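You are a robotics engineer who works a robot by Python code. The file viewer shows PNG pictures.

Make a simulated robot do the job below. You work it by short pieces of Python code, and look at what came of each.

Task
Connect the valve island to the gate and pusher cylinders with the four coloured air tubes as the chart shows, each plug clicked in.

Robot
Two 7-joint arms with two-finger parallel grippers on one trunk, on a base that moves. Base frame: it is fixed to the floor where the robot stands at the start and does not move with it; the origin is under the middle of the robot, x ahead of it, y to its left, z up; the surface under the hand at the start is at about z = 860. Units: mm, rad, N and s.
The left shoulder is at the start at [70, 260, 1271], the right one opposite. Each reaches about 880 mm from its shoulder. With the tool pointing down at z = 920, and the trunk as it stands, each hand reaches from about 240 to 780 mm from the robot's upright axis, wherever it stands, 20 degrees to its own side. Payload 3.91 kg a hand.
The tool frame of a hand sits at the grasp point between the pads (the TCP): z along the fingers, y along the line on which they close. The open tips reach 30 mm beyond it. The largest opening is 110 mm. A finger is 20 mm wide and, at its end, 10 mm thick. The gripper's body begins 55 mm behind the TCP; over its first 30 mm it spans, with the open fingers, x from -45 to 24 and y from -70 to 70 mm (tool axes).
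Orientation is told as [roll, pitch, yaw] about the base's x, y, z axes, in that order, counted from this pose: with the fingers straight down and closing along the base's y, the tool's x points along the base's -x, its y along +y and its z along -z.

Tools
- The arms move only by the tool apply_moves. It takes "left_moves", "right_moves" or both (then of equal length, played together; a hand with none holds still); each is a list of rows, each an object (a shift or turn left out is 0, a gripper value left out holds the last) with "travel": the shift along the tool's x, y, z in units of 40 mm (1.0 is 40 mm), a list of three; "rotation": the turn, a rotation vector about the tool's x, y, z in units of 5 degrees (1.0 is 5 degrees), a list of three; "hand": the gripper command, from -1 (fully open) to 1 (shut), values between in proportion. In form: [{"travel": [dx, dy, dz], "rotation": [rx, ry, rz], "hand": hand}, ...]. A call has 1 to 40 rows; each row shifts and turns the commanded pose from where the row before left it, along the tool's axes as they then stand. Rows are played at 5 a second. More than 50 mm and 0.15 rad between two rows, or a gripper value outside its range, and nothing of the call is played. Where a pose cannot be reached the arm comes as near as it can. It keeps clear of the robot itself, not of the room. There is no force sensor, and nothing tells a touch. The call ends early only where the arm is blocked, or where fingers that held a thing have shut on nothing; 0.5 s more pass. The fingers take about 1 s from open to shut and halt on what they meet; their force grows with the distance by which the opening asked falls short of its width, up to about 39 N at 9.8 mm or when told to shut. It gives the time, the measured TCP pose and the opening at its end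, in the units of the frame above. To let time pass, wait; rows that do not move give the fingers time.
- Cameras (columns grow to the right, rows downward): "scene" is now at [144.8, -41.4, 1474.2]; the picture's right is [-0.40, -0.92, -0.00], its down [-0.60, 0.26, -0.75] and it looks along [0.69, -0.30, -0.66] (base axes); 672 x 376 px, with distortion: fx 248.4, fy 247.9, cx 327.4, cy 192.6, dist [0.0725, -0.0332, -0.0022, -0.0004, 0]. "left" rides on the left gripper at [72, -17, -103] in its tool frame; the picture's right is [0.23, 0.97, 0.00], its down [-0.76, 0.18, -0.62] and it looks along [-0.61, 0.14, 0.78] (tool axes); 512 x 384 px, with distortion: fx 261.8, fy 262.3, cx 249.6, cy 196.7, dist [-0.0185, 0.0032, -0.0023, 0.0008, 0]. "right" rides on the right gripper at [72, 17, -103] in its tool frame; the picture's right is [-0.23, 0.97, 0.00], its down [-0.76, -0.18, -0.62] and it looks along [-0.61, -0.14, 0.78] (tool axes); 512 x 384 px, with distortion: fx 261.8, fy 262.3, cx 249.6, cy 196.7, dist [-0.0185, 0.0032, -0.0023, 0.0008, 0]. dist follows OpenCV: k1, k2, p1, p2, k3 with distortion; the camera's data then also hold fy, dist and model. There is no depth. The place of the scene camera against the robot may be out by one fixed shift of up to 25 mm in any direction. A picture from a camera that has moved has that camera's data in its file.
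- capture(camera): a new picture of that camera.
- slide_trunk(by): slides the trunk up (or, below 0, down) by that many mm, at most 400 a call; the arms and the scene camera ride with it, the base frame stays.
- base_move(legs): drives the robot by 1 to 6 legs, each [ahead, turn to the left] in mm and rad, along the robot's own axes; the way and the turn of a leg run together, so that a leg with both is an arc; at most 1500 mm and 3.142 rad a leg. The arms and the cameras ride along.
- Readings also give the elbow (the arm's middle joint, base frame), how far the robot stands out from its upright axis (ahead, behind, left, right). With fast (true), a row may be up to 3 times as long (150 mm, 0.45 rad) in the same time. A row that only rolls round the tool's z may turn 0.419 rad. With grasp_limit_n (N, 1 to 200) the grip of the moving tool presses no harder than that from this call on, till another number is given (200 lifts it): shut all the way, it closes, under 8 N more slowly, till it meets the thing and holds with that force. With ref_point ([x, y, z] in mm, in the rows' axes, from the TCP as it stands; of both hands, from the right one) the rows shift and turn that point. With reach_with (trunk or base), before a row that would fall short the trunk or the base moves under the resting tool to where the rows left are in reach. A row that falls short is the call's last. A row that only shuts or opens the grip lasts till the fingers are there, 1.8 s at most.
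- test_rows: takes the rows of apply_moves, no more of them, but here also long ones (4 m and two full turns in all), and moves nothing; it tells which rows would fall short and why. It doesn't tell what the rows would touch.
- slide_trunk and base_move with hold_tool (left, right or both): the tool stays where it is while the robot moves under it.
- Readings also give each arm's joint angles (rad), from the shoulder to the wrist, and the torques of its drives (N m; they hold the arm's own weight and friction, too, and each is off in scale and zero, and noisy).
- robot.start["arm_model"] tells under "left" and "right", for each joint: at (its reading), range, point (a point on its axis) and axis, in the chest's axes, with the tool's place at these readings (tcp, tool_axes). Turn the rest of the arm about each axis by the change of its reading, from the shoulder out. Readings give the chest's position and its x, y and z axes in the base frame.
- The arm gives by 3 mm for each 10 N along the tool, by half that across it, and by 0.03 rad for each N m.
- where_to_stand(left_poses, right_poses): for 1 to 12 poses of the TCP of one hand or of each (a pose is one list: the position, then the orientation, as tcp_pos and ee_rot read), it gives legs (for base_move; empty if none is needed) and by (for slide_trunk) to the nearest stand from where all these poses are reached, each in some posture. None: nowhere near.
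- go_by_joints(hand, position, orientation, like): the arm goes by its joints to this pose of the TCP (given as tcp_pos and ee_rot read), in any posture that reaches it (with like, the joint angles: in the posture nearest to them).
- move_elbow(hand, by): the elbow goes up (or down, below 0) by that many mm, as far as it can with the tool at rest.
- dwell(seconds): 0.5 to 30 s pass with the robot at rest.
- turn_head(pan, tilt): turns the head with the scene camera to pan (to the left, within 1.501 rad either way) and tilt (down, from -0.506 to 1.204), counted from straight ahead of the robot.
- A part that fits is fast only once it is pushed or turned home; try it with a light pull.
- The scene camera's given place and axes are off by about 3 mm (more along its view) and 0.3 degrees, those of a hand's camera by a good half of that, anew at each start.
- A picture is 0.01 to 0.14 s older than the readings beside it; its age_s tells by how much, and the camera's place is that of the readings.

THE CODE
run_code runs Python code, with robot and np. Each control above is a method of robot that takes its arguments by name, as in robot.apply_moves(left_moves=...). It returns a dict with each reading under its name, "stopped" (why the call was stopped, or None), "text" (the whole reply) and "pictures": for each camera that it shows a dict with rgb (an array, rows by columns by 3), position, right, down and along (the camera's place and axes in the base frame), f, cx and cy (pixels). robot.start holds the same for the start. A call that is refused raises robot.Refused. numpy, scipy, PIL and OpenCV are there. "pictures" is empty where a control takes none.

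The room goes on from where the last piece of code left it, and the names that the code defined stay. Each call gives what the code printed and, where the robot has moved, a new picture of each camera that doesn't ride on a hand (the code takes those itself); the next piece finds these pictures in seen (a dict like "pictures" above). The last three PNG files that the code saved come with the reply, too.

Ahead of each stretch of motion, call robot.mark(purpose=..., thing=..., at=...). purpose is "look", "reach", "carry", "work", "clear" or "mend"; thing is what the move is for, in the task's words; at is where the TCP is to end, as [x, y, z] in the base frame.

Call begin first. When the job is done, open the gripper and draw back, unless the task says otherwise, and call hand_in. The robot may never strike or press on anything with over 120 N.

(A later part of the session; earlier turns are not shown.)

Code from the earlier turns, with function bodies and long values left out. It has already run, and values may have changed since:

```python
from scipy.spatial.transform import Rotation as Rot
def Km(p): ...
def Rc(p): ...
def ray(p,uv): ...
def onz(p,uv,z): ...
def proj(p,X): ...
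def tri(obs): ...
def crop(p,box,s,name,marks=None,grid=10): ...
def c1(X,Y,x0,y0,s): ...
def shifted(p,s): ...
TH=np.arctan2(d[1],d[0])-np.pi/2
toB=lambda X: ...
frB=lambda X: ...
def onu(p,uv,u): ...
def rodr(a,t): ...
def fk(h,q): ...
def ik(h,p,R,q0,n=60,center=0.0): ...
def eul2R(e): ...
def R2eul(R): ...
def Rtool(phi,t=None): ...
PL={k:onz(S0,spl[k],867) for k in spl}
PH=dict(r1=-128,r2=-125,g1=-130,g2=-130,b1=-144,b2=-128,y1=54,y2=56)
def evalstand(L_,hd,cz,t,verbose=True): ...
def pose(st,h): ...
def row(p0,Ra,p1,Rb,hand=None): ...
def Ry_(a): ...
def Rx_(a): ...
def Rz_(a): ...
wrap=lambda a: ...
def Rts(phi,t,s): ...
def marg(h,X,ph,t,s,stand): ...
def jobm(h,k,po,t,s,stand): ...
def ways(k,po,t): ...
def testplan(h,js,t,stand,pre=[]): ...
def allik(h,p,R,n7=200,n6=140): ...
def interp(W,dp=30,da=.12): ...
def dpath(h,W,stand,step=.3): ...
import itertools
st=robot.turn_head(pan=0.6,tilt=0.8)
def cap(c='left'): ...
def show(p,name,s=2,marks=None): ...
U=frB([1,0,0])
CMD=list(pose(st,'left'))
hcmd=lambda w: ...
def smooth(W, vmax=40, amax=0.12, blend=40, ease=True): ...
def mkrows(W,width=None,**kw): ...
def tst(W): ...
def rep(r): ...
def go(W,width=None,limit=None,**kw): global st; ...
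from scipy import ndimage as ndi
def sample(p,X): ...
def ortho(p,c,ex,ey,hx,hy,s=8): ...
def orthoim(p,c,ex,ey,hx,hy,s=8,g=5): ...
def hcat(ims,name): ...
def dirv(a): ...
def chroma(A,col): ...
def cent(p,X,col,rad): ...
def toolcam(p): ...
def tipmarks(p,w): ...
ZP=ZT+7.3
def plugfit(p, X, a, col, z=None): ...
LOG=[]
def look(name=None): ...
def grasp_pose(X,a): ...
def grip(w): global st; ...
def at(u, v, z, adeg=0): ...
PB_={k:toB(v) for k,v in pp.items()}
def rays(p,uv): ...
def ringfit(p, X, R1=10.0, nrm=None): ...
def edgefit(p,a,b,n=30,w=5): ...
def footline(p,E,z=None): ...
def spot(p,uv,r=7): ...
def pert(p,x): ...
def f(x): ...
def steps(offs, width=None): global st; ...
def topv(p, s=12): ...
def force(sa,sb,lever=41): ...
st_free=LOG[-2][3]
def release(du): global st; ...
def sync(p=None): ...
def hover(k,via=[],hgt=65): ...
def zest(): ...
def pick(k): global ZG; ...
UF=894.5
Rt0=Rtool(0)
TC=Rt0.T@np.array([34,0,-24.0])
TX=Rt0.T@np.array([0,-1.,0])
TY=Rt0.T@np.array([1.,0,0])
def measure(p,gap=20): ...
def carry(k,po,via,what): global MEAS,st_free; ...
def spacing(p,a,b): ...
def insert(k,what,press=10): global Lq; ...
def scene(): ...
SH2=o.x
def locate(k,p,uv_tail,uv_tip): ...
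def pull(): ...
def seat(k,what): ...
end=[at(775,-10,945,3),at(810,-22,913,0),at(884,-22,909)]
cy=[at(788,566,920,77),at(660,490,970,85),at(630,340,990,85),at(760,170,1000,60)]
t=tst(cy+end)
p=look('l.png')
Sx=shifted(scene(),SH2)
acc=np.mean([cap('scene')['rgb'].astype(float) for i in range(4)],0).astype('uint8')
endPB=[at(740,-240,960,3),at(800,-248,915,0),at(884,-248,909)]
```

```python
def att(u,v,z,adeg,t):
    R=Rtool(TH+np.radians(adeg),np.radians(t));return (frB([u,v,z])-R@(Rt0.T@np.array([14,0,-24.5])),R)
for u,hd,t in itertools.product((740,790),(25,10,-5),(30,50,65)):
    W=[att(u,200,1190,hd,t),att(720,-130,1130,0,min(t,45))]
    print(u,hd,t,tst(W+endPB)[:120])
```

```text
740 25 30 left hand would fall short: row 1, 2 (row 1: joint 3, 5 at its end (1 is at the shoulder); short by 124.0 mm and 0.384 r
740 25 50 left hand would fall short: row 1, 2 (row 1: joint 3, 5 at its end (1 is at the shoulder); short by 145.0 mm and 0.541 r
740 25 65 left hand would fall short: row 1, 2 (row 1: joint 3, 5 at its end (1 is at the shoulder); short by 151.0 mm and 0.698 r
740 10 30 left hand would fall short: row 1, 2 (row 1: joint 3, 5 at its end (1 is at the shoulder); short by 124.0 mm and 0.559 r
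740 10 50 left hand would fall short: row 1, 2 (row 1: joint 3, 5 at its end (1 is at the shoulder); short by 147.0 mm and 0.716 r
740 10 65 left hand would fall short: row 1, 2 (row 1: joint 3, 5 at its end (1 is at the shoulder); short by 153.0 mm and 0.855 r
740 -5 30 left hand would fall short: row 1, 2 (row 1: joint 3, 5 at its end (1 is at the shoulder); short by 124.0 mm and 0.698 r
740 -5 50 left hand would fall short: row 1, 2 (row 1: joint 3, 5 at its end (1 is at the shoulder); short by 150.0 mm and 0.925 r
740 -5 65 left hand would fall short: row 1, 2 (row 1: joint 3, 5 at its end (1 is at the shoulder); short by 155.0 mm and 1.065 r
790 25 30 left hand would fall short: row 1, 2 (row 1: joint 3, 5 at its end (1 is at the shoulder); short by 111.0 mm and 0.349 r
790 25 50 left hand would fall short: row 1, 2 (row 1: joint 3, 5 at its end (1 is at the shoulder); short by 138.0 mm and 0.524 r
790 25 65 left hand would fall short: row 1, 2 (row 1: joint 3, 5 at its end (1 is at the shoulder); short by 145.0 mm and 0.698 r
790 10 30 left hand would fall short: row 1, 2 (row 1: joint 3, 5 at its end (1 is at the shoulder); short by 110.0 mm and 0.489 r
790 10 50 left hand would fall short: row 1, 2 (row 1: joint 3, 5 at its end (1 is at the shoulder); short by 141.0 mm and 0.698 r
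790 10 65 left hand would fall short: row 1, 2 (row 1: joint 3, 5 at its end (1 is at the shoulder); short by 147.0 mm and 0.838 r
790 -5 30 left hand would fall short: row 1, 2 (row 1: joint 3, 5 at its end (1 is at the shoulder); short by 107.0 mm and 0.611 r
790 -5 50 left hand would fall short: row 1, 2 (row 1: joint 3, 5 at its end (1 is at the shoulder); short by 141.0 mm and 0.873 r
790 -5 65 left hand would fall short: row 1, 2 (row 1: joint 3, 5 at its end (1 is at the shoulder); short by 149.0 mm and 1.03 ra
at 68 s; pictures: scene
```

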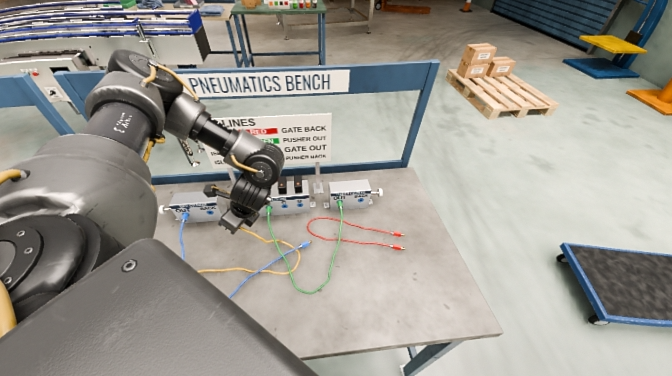

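```python
qn=np.array(st['left_joint angles'])
b=np.array([135,-85,1410.]);Rb=Rz_(-1.113)
Q,m,el=allik('left',Rb.T@(CMD[0]-b),Rb.T@CMD[1])
o_=np.argsort(Q[:,6])[::max(1,len(Q)//30)]
print(qn);print(np.c_[Q,m,el][o_])
for w1 in [(800,170,1000,15,30),(800,170,990,0,30),(810,170,1020,20,45),(790,120,990,10,30),(800,200,1000,0,45),(800,200,1050,60,10),(780,200,1100,60,0)]:
    print(w1,tst([att(*w1)])[:100])
    for w2 in [(790,200,1190,0,30),(790,200,1190,0,60),(760,200,1190,-25,45),(760,200,1190,50,5)]:
        print('    ',w2,tst([att(*w1),att(*w2),att(720,-130,1130,0,30)]+endPB)[:120])
```

```text
[ 1.61  1.   -2.32  2.06 -1.44 -0.47  1.35]
[[   1.6     1.01   -2.29    2.06   -1.46   -0.47    1.33    0.01  290.38  568.63  -14.53]
 [   1.65    0.98   -2.39    2.07   -1.4    -0.46    1.34    0.07  298.16  563.23   -4.11]
 [   1.71    0.94   -2.51    2.07   -1.32   -0.45    1.35    0.06  308.92  554.7     9.39]
 [   1.72    0.      2.54    2.11    0.07   -0.32    1.61    0.02  447.49  278.78   31.7 ]
 [   1.66   -0.08    2.42    2.11    0.22   -0.32    1.64    0.15  449.02  250.34    9.75]
 [   1.58   -0.16    2.29    2.11    0.37   -0.33    1.67    0.25  447.28  224.77  -15.86]
 [   1.56   -0.18    2.25    2.11    0.41   -0.33    1.68    0.22  446.02  217.28  -24.81]
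 [   1.5    -0.22    2.15    2.11    0.52   -0.34    1.7     0.18  442.19  202.63  -44.82]
 [   1.4    -0.27    2.      2.1     0.67   -0.35    1.73    0.13  433.65  184.58  -76.73]
 [   1.34   -0.3     1.92    2.1     0.76   -0.36    1.75    0.1   427.53  176.75  -95.21]
 [   1.29   -0.32    1.84    2.1     0.83   -0.37    1.76    0.09  421.52  171.36 -111.33]
 [   1.17   -0.34    1.68    2.09    0.98   -0.39    1.79    0.06  407.11  164.26 -144.95]
 [   1.16   -0.34    1.66    2.09    1.     -0.39    1.79    0.06  405.62  163.89 -148.14]
 [   1.04   -0.34    1.49    2.08    1.16   -0.42    1.82    0.06  387.18  163.26 -184.04]
 [   1.03   -0.34    1.47    2.08    1.18   -0.42    1.82    0.06  385.12  163.6  -187.71]
 [   0.92   -0.32    1.32    2.07    1.32   -0.45    1.84    0.08  368.17  168.8  -215.91]
 [   0.87   -0.31    1.24    2.07    1.4    -0.46    1.85    0.07  358.01  173.92 -231.28]
 [   0.83   -0.29    1.18    2.06    1.46   -0.47    1.86    0.01  350.27  178.61 -242.23]]
(800, 170, 1000, 15, 30) every row is in reach
     (790, 200, 1190, 0, 30) left hand would fall short: row 2, 3, 4, 5, 6 (row 2: joint 5 at its end (1 is at the shoulder); short by 81.0 mm and 0.
     (790, 200, 1190, 0, 60) left hand would fall short: row 2, 3, 4 (row 2: joint 3, 5 at its end (1 is at the shoulder); short by 81.0 mm and 0.244
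     (760, 200, 1190, -25, 45) left hand would fall short: row 3, 4, 5, 6 (row 3: joint 4 at its end (1 is at the shoulder); short by 342.0 mm and 0.50
     (760, 200, 1190, 50, 5) left hand would fall short: row 2, 3 (row 2: joint 3, 5 at its end (1 is at the shoulder); short by 90.0 mm and 0.332 ra
(800, 170, 990, 0, 30) every row is in reach
     (790, 200, 1190, 0, 30) left hand would fall short: row 3, 4, 5, 6 (row 3: joint 1, 2, 5 at its end (1 is at the shoulder); short by 71.0 mm and
     (790, 200, 1190, 0, 60) left hand would fall short: row 2, 3, 4, 5, 6 (row 2: joint 4 at its end (1 is at the shoulder); short by 45.0 mm and 0.
     (760, 200, 1190, -25, 45) left hand would fall short: row 3, 4, 5, 6 (row 3: joint 4 at its end (1 is at the shoulder); short by 341.0 mm and 0.50
     (760, 200, 1190, 50, 5) left hand would fall short: row 2, 3 (row 2: joint 3, 5 at its end (1 is at the shoulder); short by 97.0 mm and 0.454 ra
(810, 170, 1020, 20, 45) every row is in reach
     (790, 200, 1190, 0, 30) left hand would fall short: row 2, 3 (row 2: joint 3, 5 at its end (1 is at the shoulder); short by 85.0 mm and 0.192 ra
     (790, 200, 1190, 0, 60) left hand would fall short: row 2, 3 (row 2: joint 3, 5 at its end (1 is at the shoulder); short by 161.0 mm and 0.419 r
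     (760, 200, 1190, -25, 45) left hand would fall short: row 3, 4, 5, 6 (row 3: joint 4 at its end (1 is at the shoulder); short by 341.0 mm and 0.50
     (760, 200, 1190, 50, 5) left hand would fall short: row 2, 3 (row 2: joint 3, 5 at its end (1 is at the shoulder); short by 93.0 mm and 0.436 ra
(790, 120, 990, 10, 30) every row is in reach
     (790, 200, 1190, 0, 30) left hand would fall short: row 2, 3 (row 2: joint 5 at its end (1 is at the shoulder); short by 83.0 mm and 0.07 rad; a
     (790, 200, 1190, 0, 60) left hand would fall short: row 2, 3, 4 (row 2: joint 3, 5 at its end (1 is at the shoulder); short by 103.0 mm and 0.27
     (760, 200, 1190, -25, 45) left hand would fall short: row 3, 4, 5, 6 (row 3: joint 4 at its end (1 is at the shoulder); short by 341.0 mm and 0.50
     (760, 200, 1190, 50, 5) left hand would fall short: row 2, 3 (row 2: joint 3, 5 at its end (1 is at the shoulder); short by 81.0 mm and 0.314 ra
(800, 200, 1000, 0, 45) every row is in reach
     (790, 200, 1190, 0, 30) left hand would fall short: row 3, 4, 5, 6 (row 3: joint 1, 2, 5 at its end (1 is at the shoulder); short by 71.0 mm and
     (790, 200, 1190, 0, 60) left hand would fall short: row 2, 3, 4 (row 2: joint 3, 4, 5 at its end (1 is at the shoulder); short by 62.0 mm and 0.
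     (760, 200, 1190, -25, 45) left hand would fall short: row 3, 4, 5, 6 (row 3: joint 4 at its end (1 is at the shoulder); short by 338.0 mm and 0.50
     (760, 200, 1190, 50, 5) left hand would fall short: row 2, 3, 4, 5, 6 (row 2: joint 5 at its end (1 is at the shoulder); short by 106.0 mm and 0
(800, 200, 1050, 60, 10) every row is in reach
     (790, 200, 1190, 0, 30) left hand would fall short: row 2, 3 (row 2: joint 3, 5 at its end (1 is at the shoulder); short by 91.0 mm and 0.698 ra
     (790, 200, 1190, 0, 60) left hand would fall short: row 2, 3 (row 2: joint 3, 5 at its end (1 is at the shoulder); short by 88.0 mm and 0.908 ra
     (760, 200, 1190, -25, 45) left hand would fall short: row 2, 3 (row 2: joint 3, 5 at its end (1 is at the shoulder); short by 103.0 mm and 1.134 r
     (760, 200, 1190, 50, 5) left hand would fall short: row 2, 3 (row 2: joint 3, 5 at its end (1 is at the shoulder); short by 94.0 mm and 0.122 ra
(780, 200, 1100, 60, 0) left hand would fall short: row 1 (row 1: joint 3, 5 at its end (1 is at the shoulder); short by 8.0
     (790, 200, 1190, 0, 30) left hand would fall short: row 1, 2, 3 (row 1: joint 3, 5 at its end (1 is at the shoulder); short by 8.0 mm and 0.035 
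     (790, 200, 1190, 0, 60) left hand would fall short: row 1, 2, 3 (row 1: joint 3, 5 at its end (1 is at the shoulder); short by 8.0 mm and 0.035 
     (760, 200, 1190, -25, 45) left hand would fall short: row 1, 2, 3 (row 1: joint 3, 5 at its end (1 is at the shoulder); short by 8.0 mm and 0.035 
     (760, 200, 1190, 50, 5) left hand would fall short: row 1, 2, 3 (row 1: joint 3, 5 at its end (1 is at the shoulder); short by 8.0 mm and 0.035
at 68 s; pictures: scene
```

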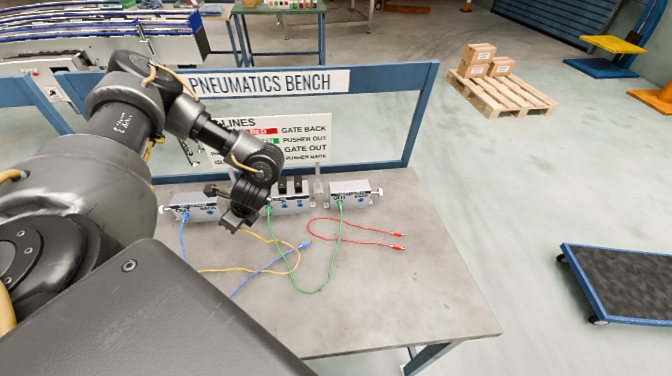

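```python
good=[]
for z,u,v,hd,t in itertools.product((1180,1140,1110),(750,790),(170,),(5,-15,-35),(30,45)):
    for hd2,z2 in((-20,1100),(0,1060)):
        W=[att(785,175,1020,15,30),att(u,v,z,hd,t),att(720,-110,z2,hd2,30)]
        tx=tst(W+endPB)
        if 'every' in tx: good.append((z,u,v,hd,t,hd2,z2))
print(good)
```

```text
[(1180, 790, 170, -35, 30, -20, 1100), (1180, 790, 170, -35, 30, 0, 1060), (1140, 790, 170, -15, 30, -20, 1100), (1140, 790, 170, -15, 30, 0, 1060), (1140, 790, 170, -35, 30, -20, 1100), (1140, 790, 170, -35, 30, 0, 1060), (1140, 790, 170, -35, 45, -20, 1100), (1140, 790, 170, -35, 45, 0, 1060), (1110, 750, 170, -35, 30, -20, 1100), (1110, 750, 170, -35, 30, 0, 1060), (1110, 790, 170, 5, 30, -20, 1100), (1110, 790, 170, 5, 30, 0, 1060), (1110, 790, 170, -15, 30, -20, 1100), (1110, 790, 170, -15, 30, 0, 1060), (1110, 790, 170, -15, 45, -20, 1100), (1110, 790, 170, -15, 45, 0, 1060), (1110, 790, 170, -35, 30, -20, 1100), (1110, 790, 170, -35, 30, 0, 1060), (1110, 790, 170, -35, 45, -20, 1100), (1110, 790, 170, -35, 45, 0, 1060)]
at 68 s; pictures: scene
```

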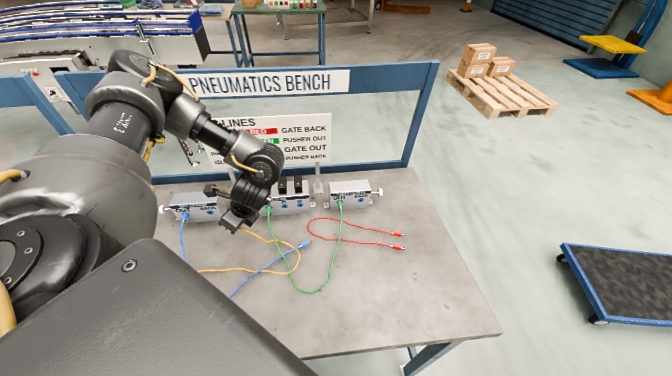

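```python
robot.mark(purpose="carry",thing="yellow air tube plug to pusher cylinder BACK",at=list(map(float,at(UF-13,-248,909)[0])))
go([att(785,175,1020,15,30),att(792,170,1145,-20,30)],vmax=36,blend=24)
p=look('l.png')
def sview(box=(150,190,430,340),s=6):
    global Sx
    Sx=shifted(scene(),SH2);Sx['rgb']=np.mean([cap('scene')['rgb'].astype(float) for i in range(3)],0).astype('uint8');crop(Sx,box,s,'a.png')
sview()
print(tst([att(700,-110,1080,-10,30)]+endPB))
```

```text
14 rows t 71.4 stop None | tcpB [ 778.56  175.65 1169.4 ] errB [-0.28  0.86 -0.1 ] rot err deg B [ 0.07 -0.11  0.18] w 15.4
   q [ 1.83  1.79 -1.78  2.36 -1.31 -0.43 -0.71] tau [ 4.09 -5.43  8.08  0.75  0.74 -0.35 -0.06] chest z 1410.6
   cam in cmd tool [  72.29  -18.32 -102.6 ] rot [ 0.16  0.04 -0.16]
every row is in reach
at 72 s; pictures: scene, l.png, a.png
```

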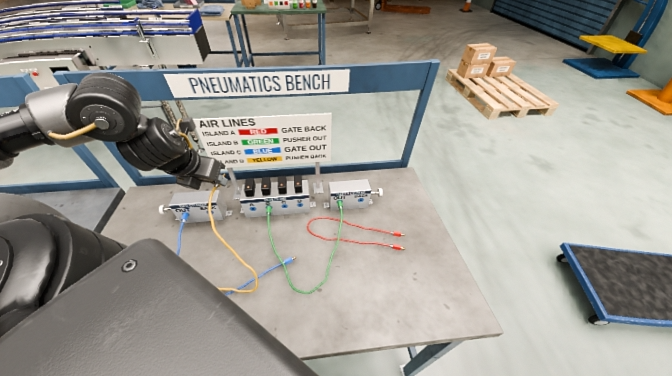

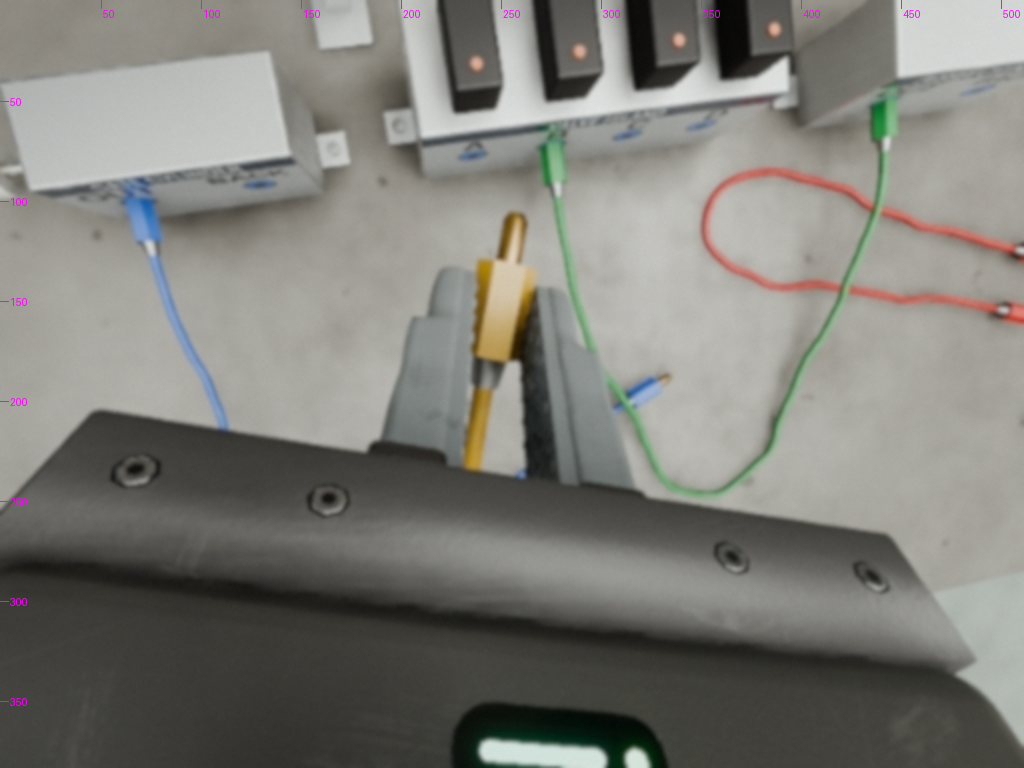

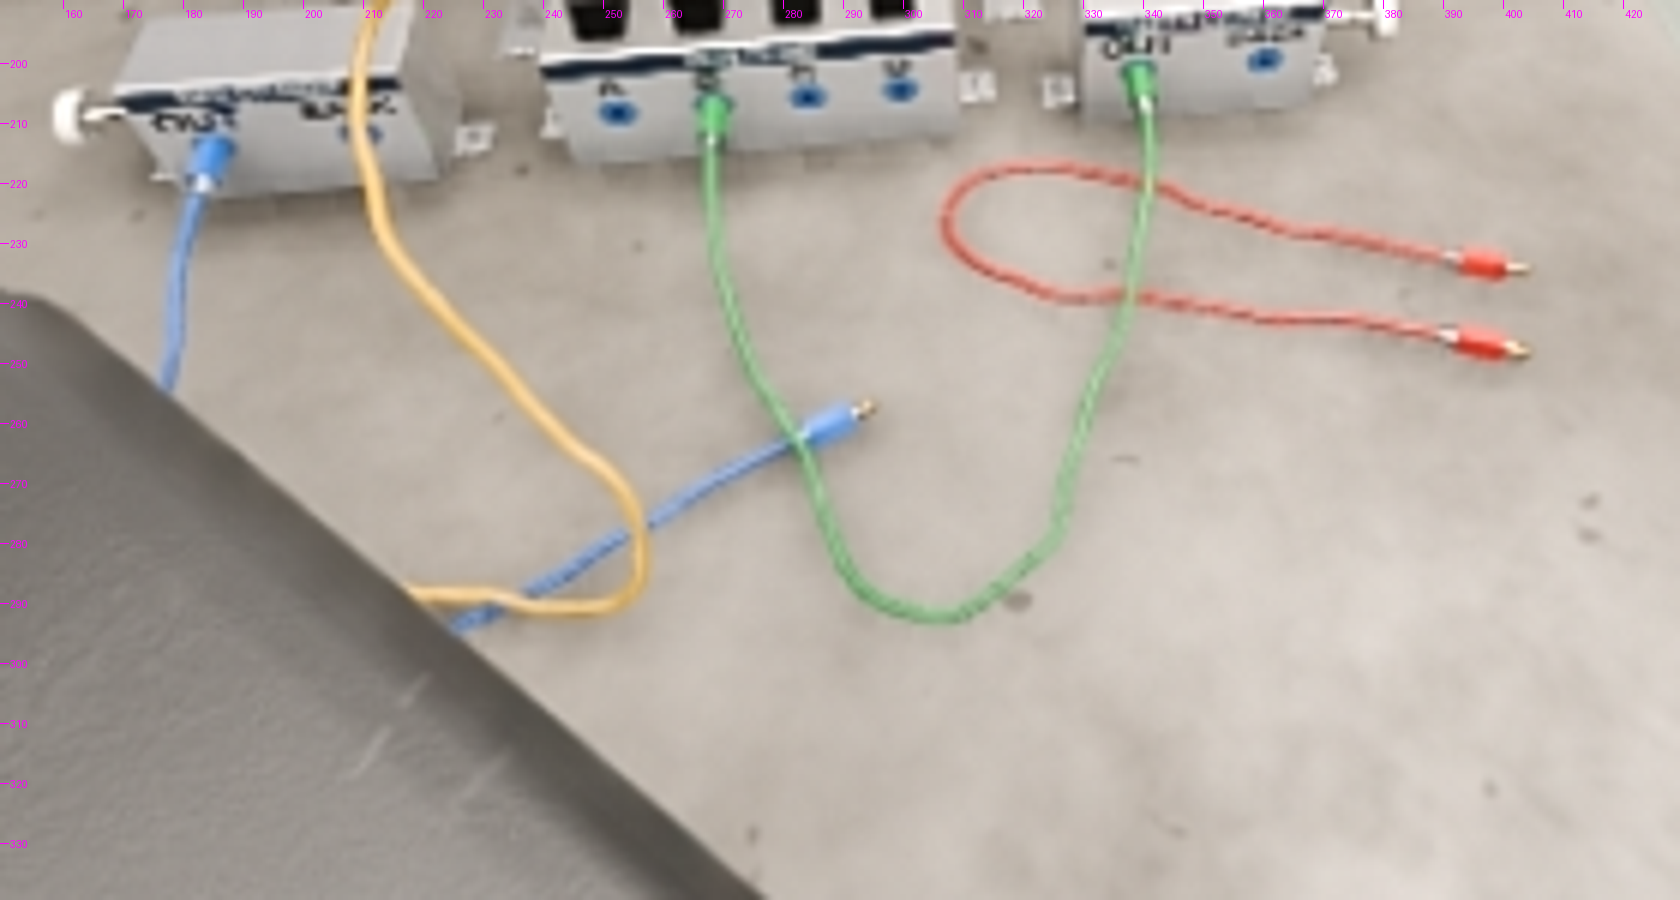

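```python
v=PB_['PB'][1]
for via in ([att(740,-130,1140,-15,30),at(740,-240,1000,0),at(800,v,917,0)],[att(740,-130,1120,-20,30),at(740,-240,990,0),at(800,v,917,0)],[att(720,-130,1100,-15,30),at(740,-240,980,0),at(800,v,917,0)]):
    tx=robot.test_rows(left_moves=mkrows(via+[at(UF-48,v,909),at(UF,v,909)],vmax=42,blend=50))['text'];print(tx)
    if 'every' in tx:break
assert 'every' in tx
carry('y1','PB',via,'pusher cylinder BACK')
sview()
```

```text
every row is in reach
17 rows t 76.1 stop None | tcpB [ 832.53 -250.1   935.7 ] errB [ 0.03 -2.25  2.2 ] rot err deg B [ 0.1  -0.14 -0.17] w 15.4
   q [ 1.36  0.22 -2.16  1.04 -0.95 -0.41  0.06] tau [24.   -0.76  5.36 -0.59  0.07 -0.51 -0.08] chest z 1410.8
   cam in cmd tool [  72.41  -15.28 -104.5 ] rot [0.02 0.11 0.32]
[935.7  934.82 933.5 ] want 933.7037605836325
port x -3.78 y 30.96 width 18.26 | stem x -0.56 width 6.62 tip 7.00
(np.float64(-3.2196609891909596), np.float64(23.961238945299705)) [ 832.34 -249.46  934.92] [ 0.09 -0.08 -0.15]
at 76 s; pictures: scene, l.png, o.png, a.png
```

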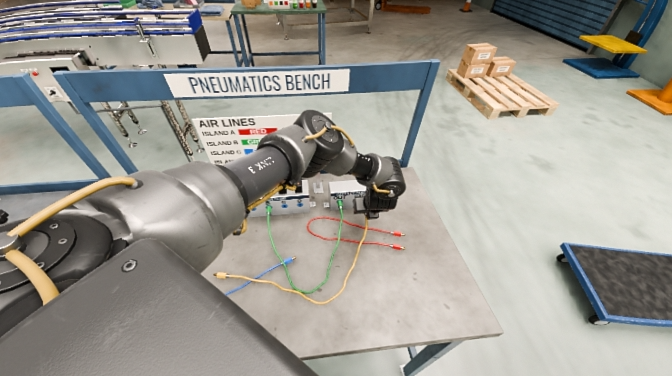

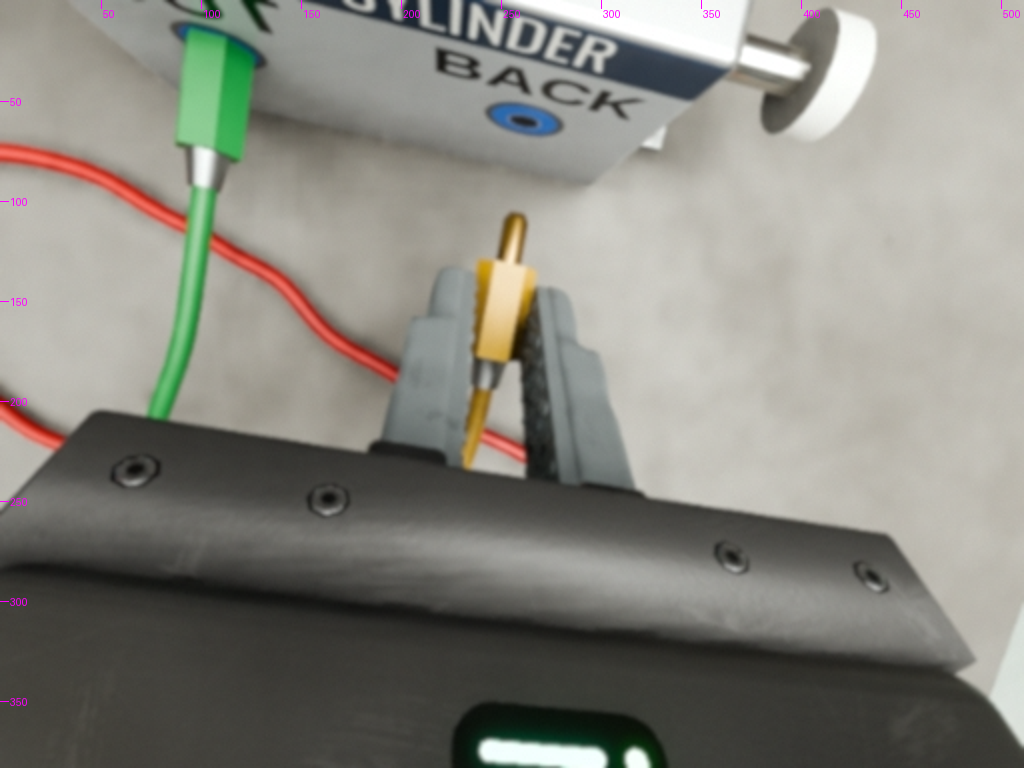

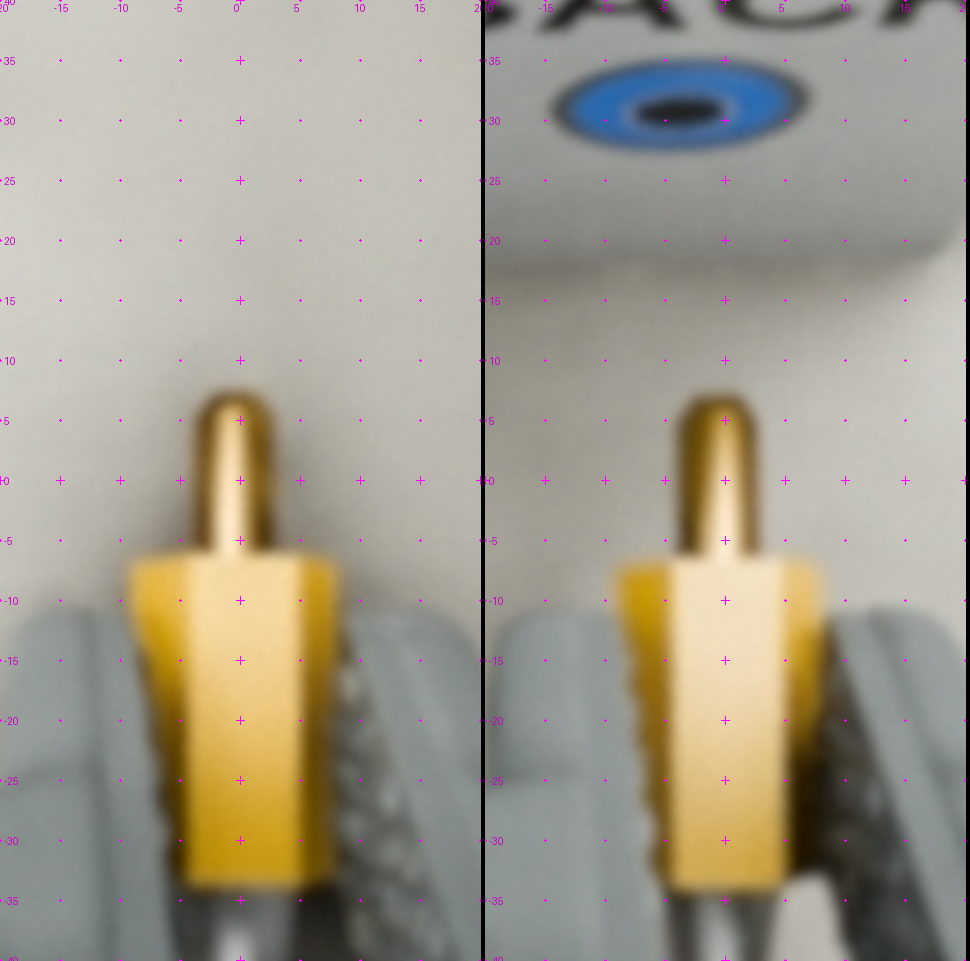

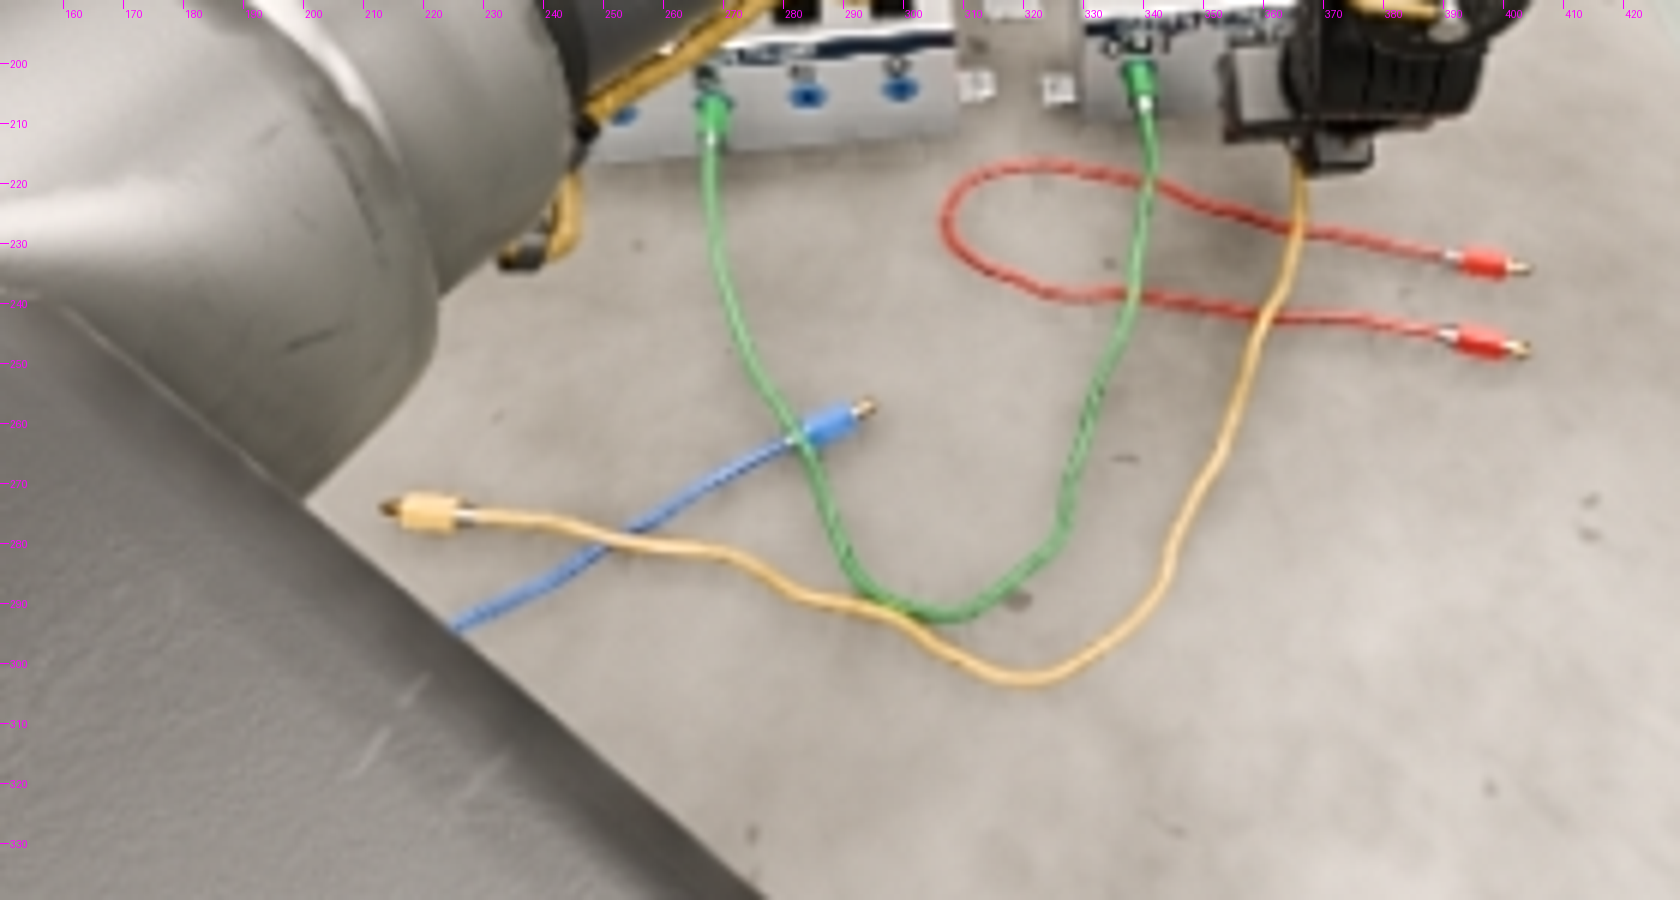

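```python
seat('y1','pusher cylinder BACK')
sview()
```

```text
dv,dz 3.2196609891909596 -1.2185103818736707
t 78.4 stop None | tcpB [ 871.72 -247.09  933.6 ] errB [-8.58 -0.85 -0.6 ] rot err deg B [ 0.26  0.86 -0.11] w 15.4
   q [ 1.33  0.2  -2.18  0.83 -0.88 -0.27 -0.09] tau [31.14  4.45  3.36 -6.59  1.09 -3.06 -0.11] chest z 1409.4
   cam in cmd tool [  65.87  -14.66 -105.35] rot [ 0.12 -1.02  0.19]
(array([15.06, -2.34, -0.06]), array([ 0.69, -0.03, -0.47, -0.5 ,  0.03,  0.26,  0.02]))
t 79.3 stop None | tcpB [ 870.95 -246.55  932.4 ] errB [ 7.65 -0.31 -1.3 ] rot err deg B [-0.19 -0.74 -0.08] w 15.4
   q [ 1.34  0.22 -2.17  0.9  -0.88 -0.35 -0.04] tau [19.47 -3.74  6.04  2.6  -0.82  1.69 -0.02] chest z 1409.6
   cam in cmd tool [ 75.73 -16.44 -99.52] rot [-0.21  0.79  0.01]
(array([-10.63,   2.71,  -0.13]), array([ 0.48,  0.05,  0.02, -0.62, -0.01,  0.23, -0.  ]))
at 79 s; pictures: scene, o.png, a.png
```

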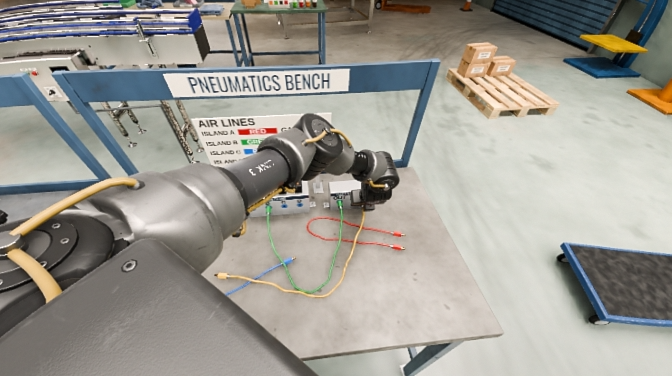

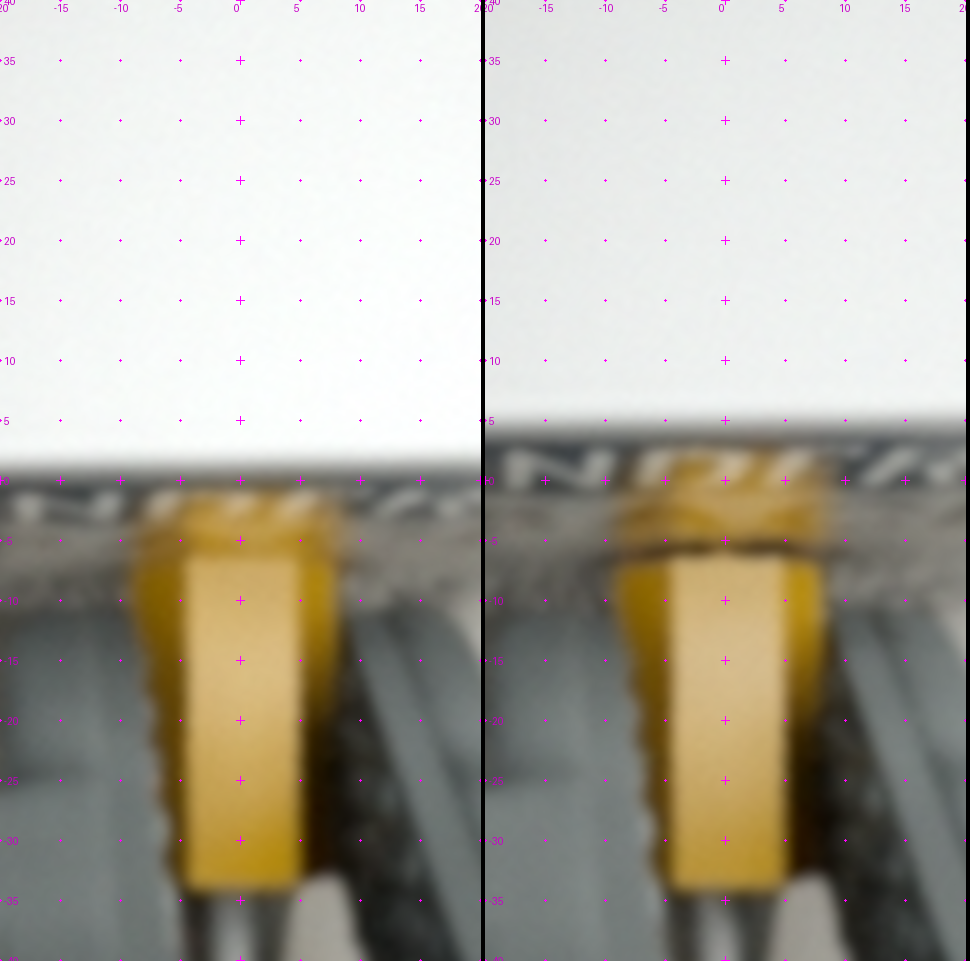

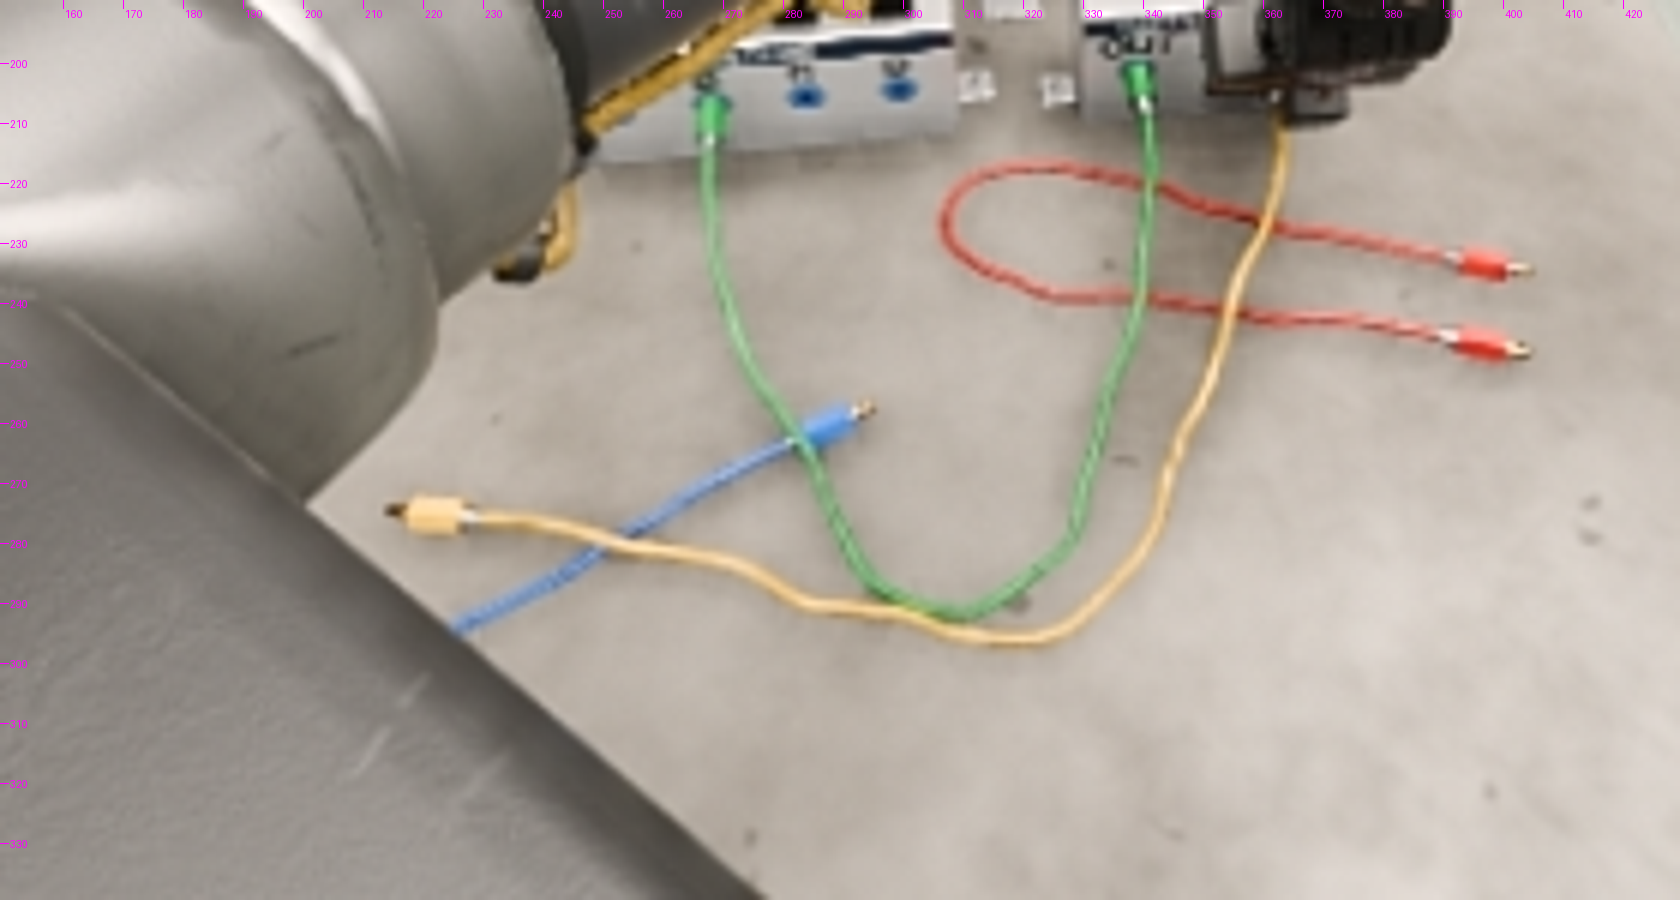

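```python
pa=LOG[-1][2];pb=cap()
robot.mark(purpose="work",thing="yellow plug in pusher cylinder BACK, light pull",at=list(map(float,CMD[0]+U*7)))
steps([(-3,0,0)]);pc_=look();print(force(st_free,st));hcat([topv(Lq),topv(pa),topv(pb),topv(pc_)],'o.png')
```

```text
t 80.0 stop None | tcpB [ 868.16 -245.9   932.1 ] errB [ 7.86  0.34 -1.6 ] rot err deg B [-0.09 -0.74  0.03] w 15.4
   q [ 1.34  0.22 -2.17  0.91 -0.89 -0.35 -0.04] tau [19.72 -4.92  6.67  3.53 -0.64  1.66  0.04] chest z 1409.6
   cam in cmd tool [ 76.96 -16.94 -98.92] rot [-0.18  0.68  0.06]
(array([-12.58,   2.2 ,   1.68]), array([ 0.14,  0.03,  0.05, -0.23,  0.01,  0.08,  0.07]))
at 80 s; pictures: scene, o.png
```

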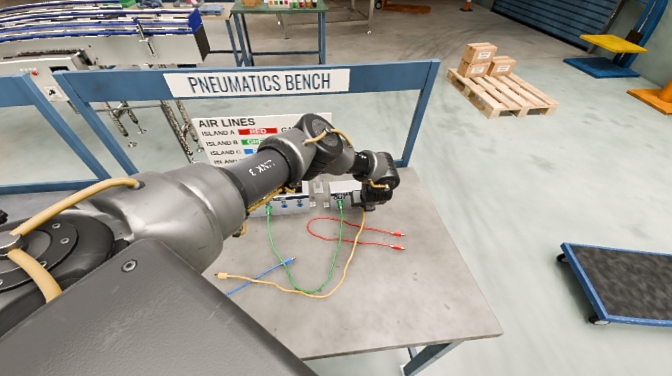

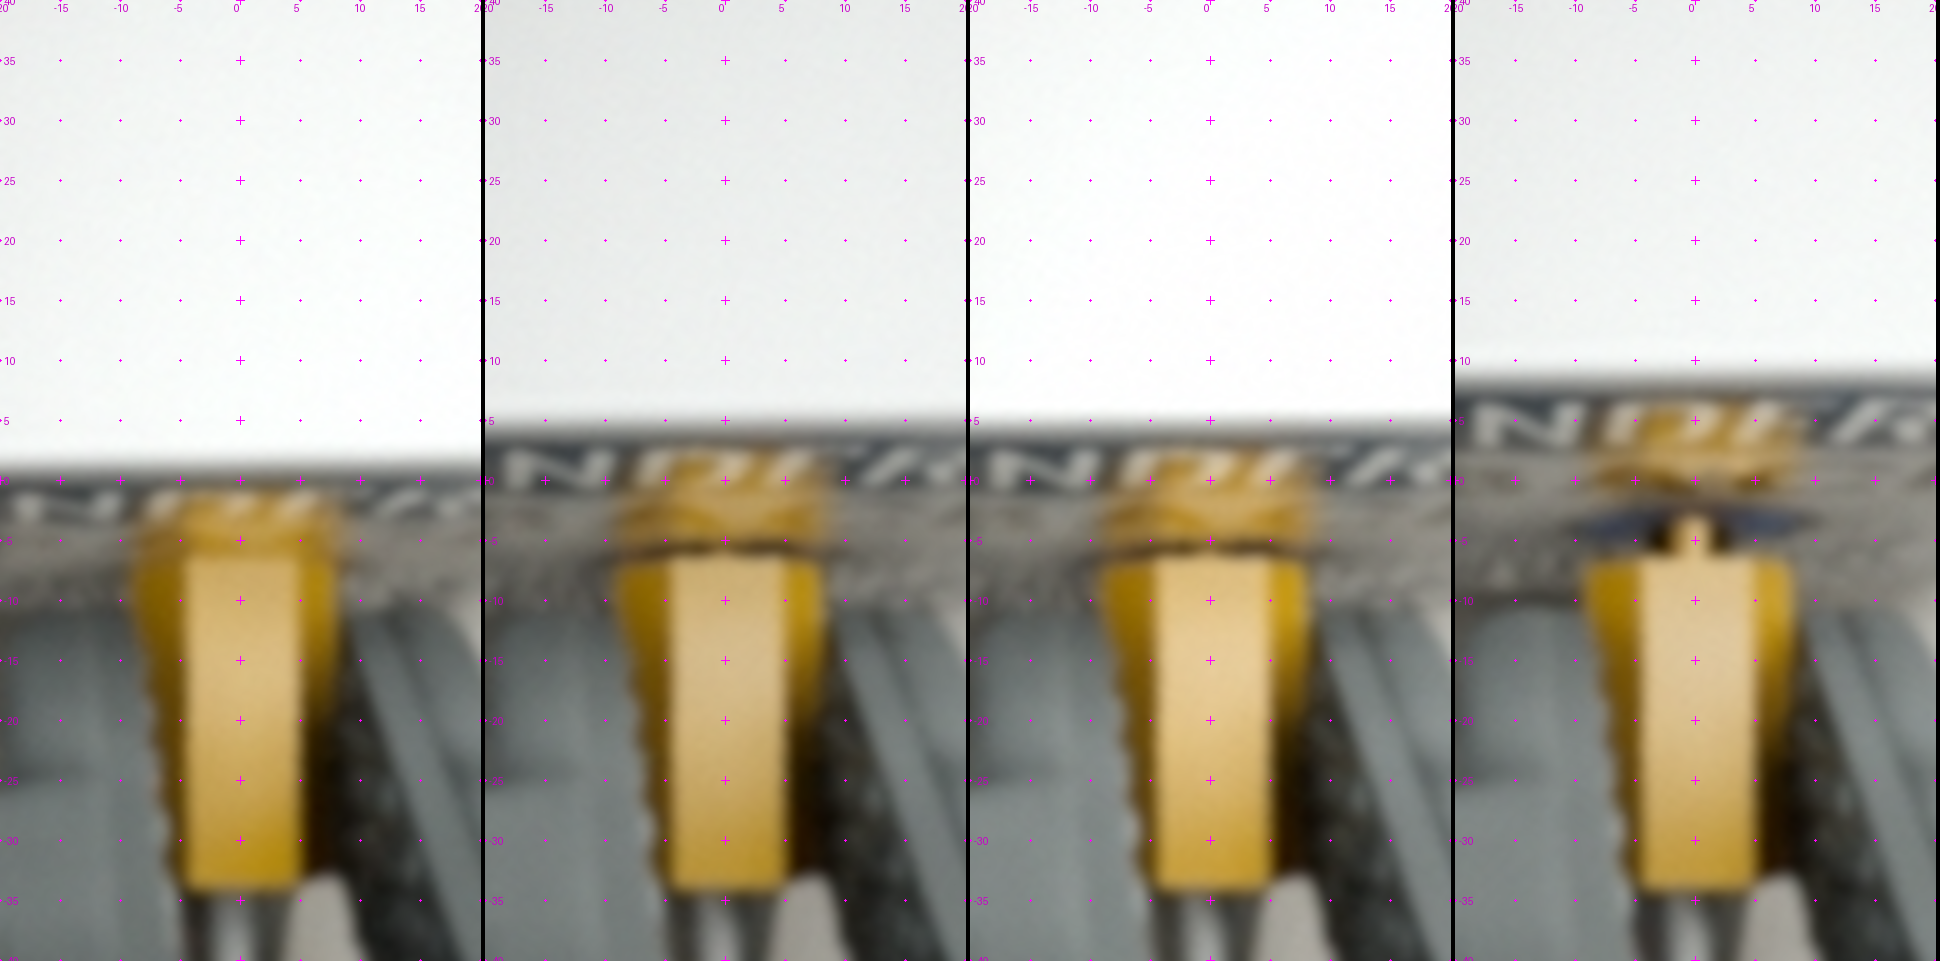

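```python
def edgepos(p):
    A,xs,ys=ortho(toolcam(p),TC,TX,TY,20,25,8);prof=A[:,xs<-14].mean((1,2));g=np.gradient(ndi.gaussian_filter1d(prof,3))
    return ys[np.where(ys>-4,g,1e9).argmin()]
def depth_note(p):
    pit=toB(np.degrees(Rot.from_matrix(Rc(p)@Rc(toolcam(p)).T@Rtool(TH).T).as_rotvec()))[1]
    print('   edge',edgepos(p),'pitch',round(pit,2),'face',round((edgepos(p)+1.3*pit)/1.5,2))
for p in(Lq,pa,pc_):depth_note(p)
robot.mark(purpose="work",thing="yellow plug into pusher cylinder BACK",at=list(map(float,CMD[0]+U*11)))
ims=[]
for du in(8,6,4,4,4):
    steps([(du/2,0,.1),(du,0,.2)]);p=look();print('   F',force(st_free,st)[0]);depth_note(p);ims.append(topv(p,9))
hcat(ims,'o.png')
```

```text
edge 0.875 pitch 0.94 face 1.4
   edge 4.375 pitch -0.87 face 2.16
   edge 8.375 pitch -0.76 face 4.92
t 80.6 stop None | tcpB [ 865.8  -245.71  932.8 ] errB [-2.5   0.53 -1.1 ] rot err deg B [-0.04  0.   -0.28] w 15.4
   q [ 1.34  0.21 -2.17  0.89 -0.89 -0.33 -0.06] tau [25.32  0.96  4.58 -2.81  0.09 -0.91 -0.08] chest z 1410.0
   cam in cmd tool [  69.77  -16.82 -101.93] rot [-0.1  -0.12  0.2 ]
   F [ 4.22  0.03 -1.14]
   edge 10.375 pitch 0.04 face 6.95
t 81.4 stop None | tcpB [ 867.57 -247.56  933.4 ] errB [-6.73 -1.32 -0.7 ] rot err deg B [ 0.06  0.57 -0.4 ] w 15.4
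   q [ 1.33  0.21 -2.17  0.87 -0.89 -0.31 -0.07] tau [28.69  2.92  3.69 -5.61  0.93 -2.41 -0.15] chest z 1410.1
   cam in cmd tool [  65.56  -15.94 -104.6 ] rot [ 0.01 -0.68  0.28]
   F [12.82 -2.41 -2.16]
   edge 8.125 pitch 0.6 face 5.94
t 82.3 stop None | tcpB [ 872.08 -245.63  933.  ] errB [-6.22  0.61 -1.3 ] rot err deg B [ 0.16  0.69 -0.11] w 15.4
   q [ 1.33  0.2  -2.17  0.84 -0.88 -0.29 -0.09] tau [29.66  3.34  3.99 -5.74  1.09 -2.5  -0.14] chest z 1410.1
   cam in cmd tool [  66.98  -16.67 -104.58] rot [ 0.1  -0.84  0.13]
   F [12.93 -2.64 -1.06]
   edge 1.25 pitch 0.76 face 1.49
t 82.8 stop None | tcpB [ 872.17 -245.59  933.1 ] errB [-10.13   0.65  -1.4 ] rot err deg B [ 0.26  0.97 -0.11] w 15.4
   q [ 1.33  0.2  -2.17  0.83 -0.88 -0.28 -0.09] tau [31.91  6.14  3.09 -7.39  1.11 -3.33 -0.21] chest z 1410.4
   cam in cmd tool [  63.72  -15.88 -106.47] rot [ 0.05 -1.09  0.23]
   F [17.43 -2.17 -0.64]
   edge 0.875 pitch 1.01 face 1.46
t 83.5 stop None | tcpB [ 872.39 -245.6   933.4 ] errB [-13.91   0.64  -1.3 ] rot err deg B [ 0.26  1.32 -0.17] w 15.4
   q [ 1.33  0.2  -2.17  0.81 -0.88 -0.26 -0.1 ] tau [ 34.53   7.55   2.1  -10.12   1.59  -4.61  -0.26] chest z 1409.9
   cam in cmd tool [  62.66  -14.94 -107.9 ] rot [ 0.16 -1.53  0.27]
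   F [24.01 -3.24 -0.66]
   edge 0.375 pitch 1.45 face 1.5
at 83 s; pictures: scene, o.png
```

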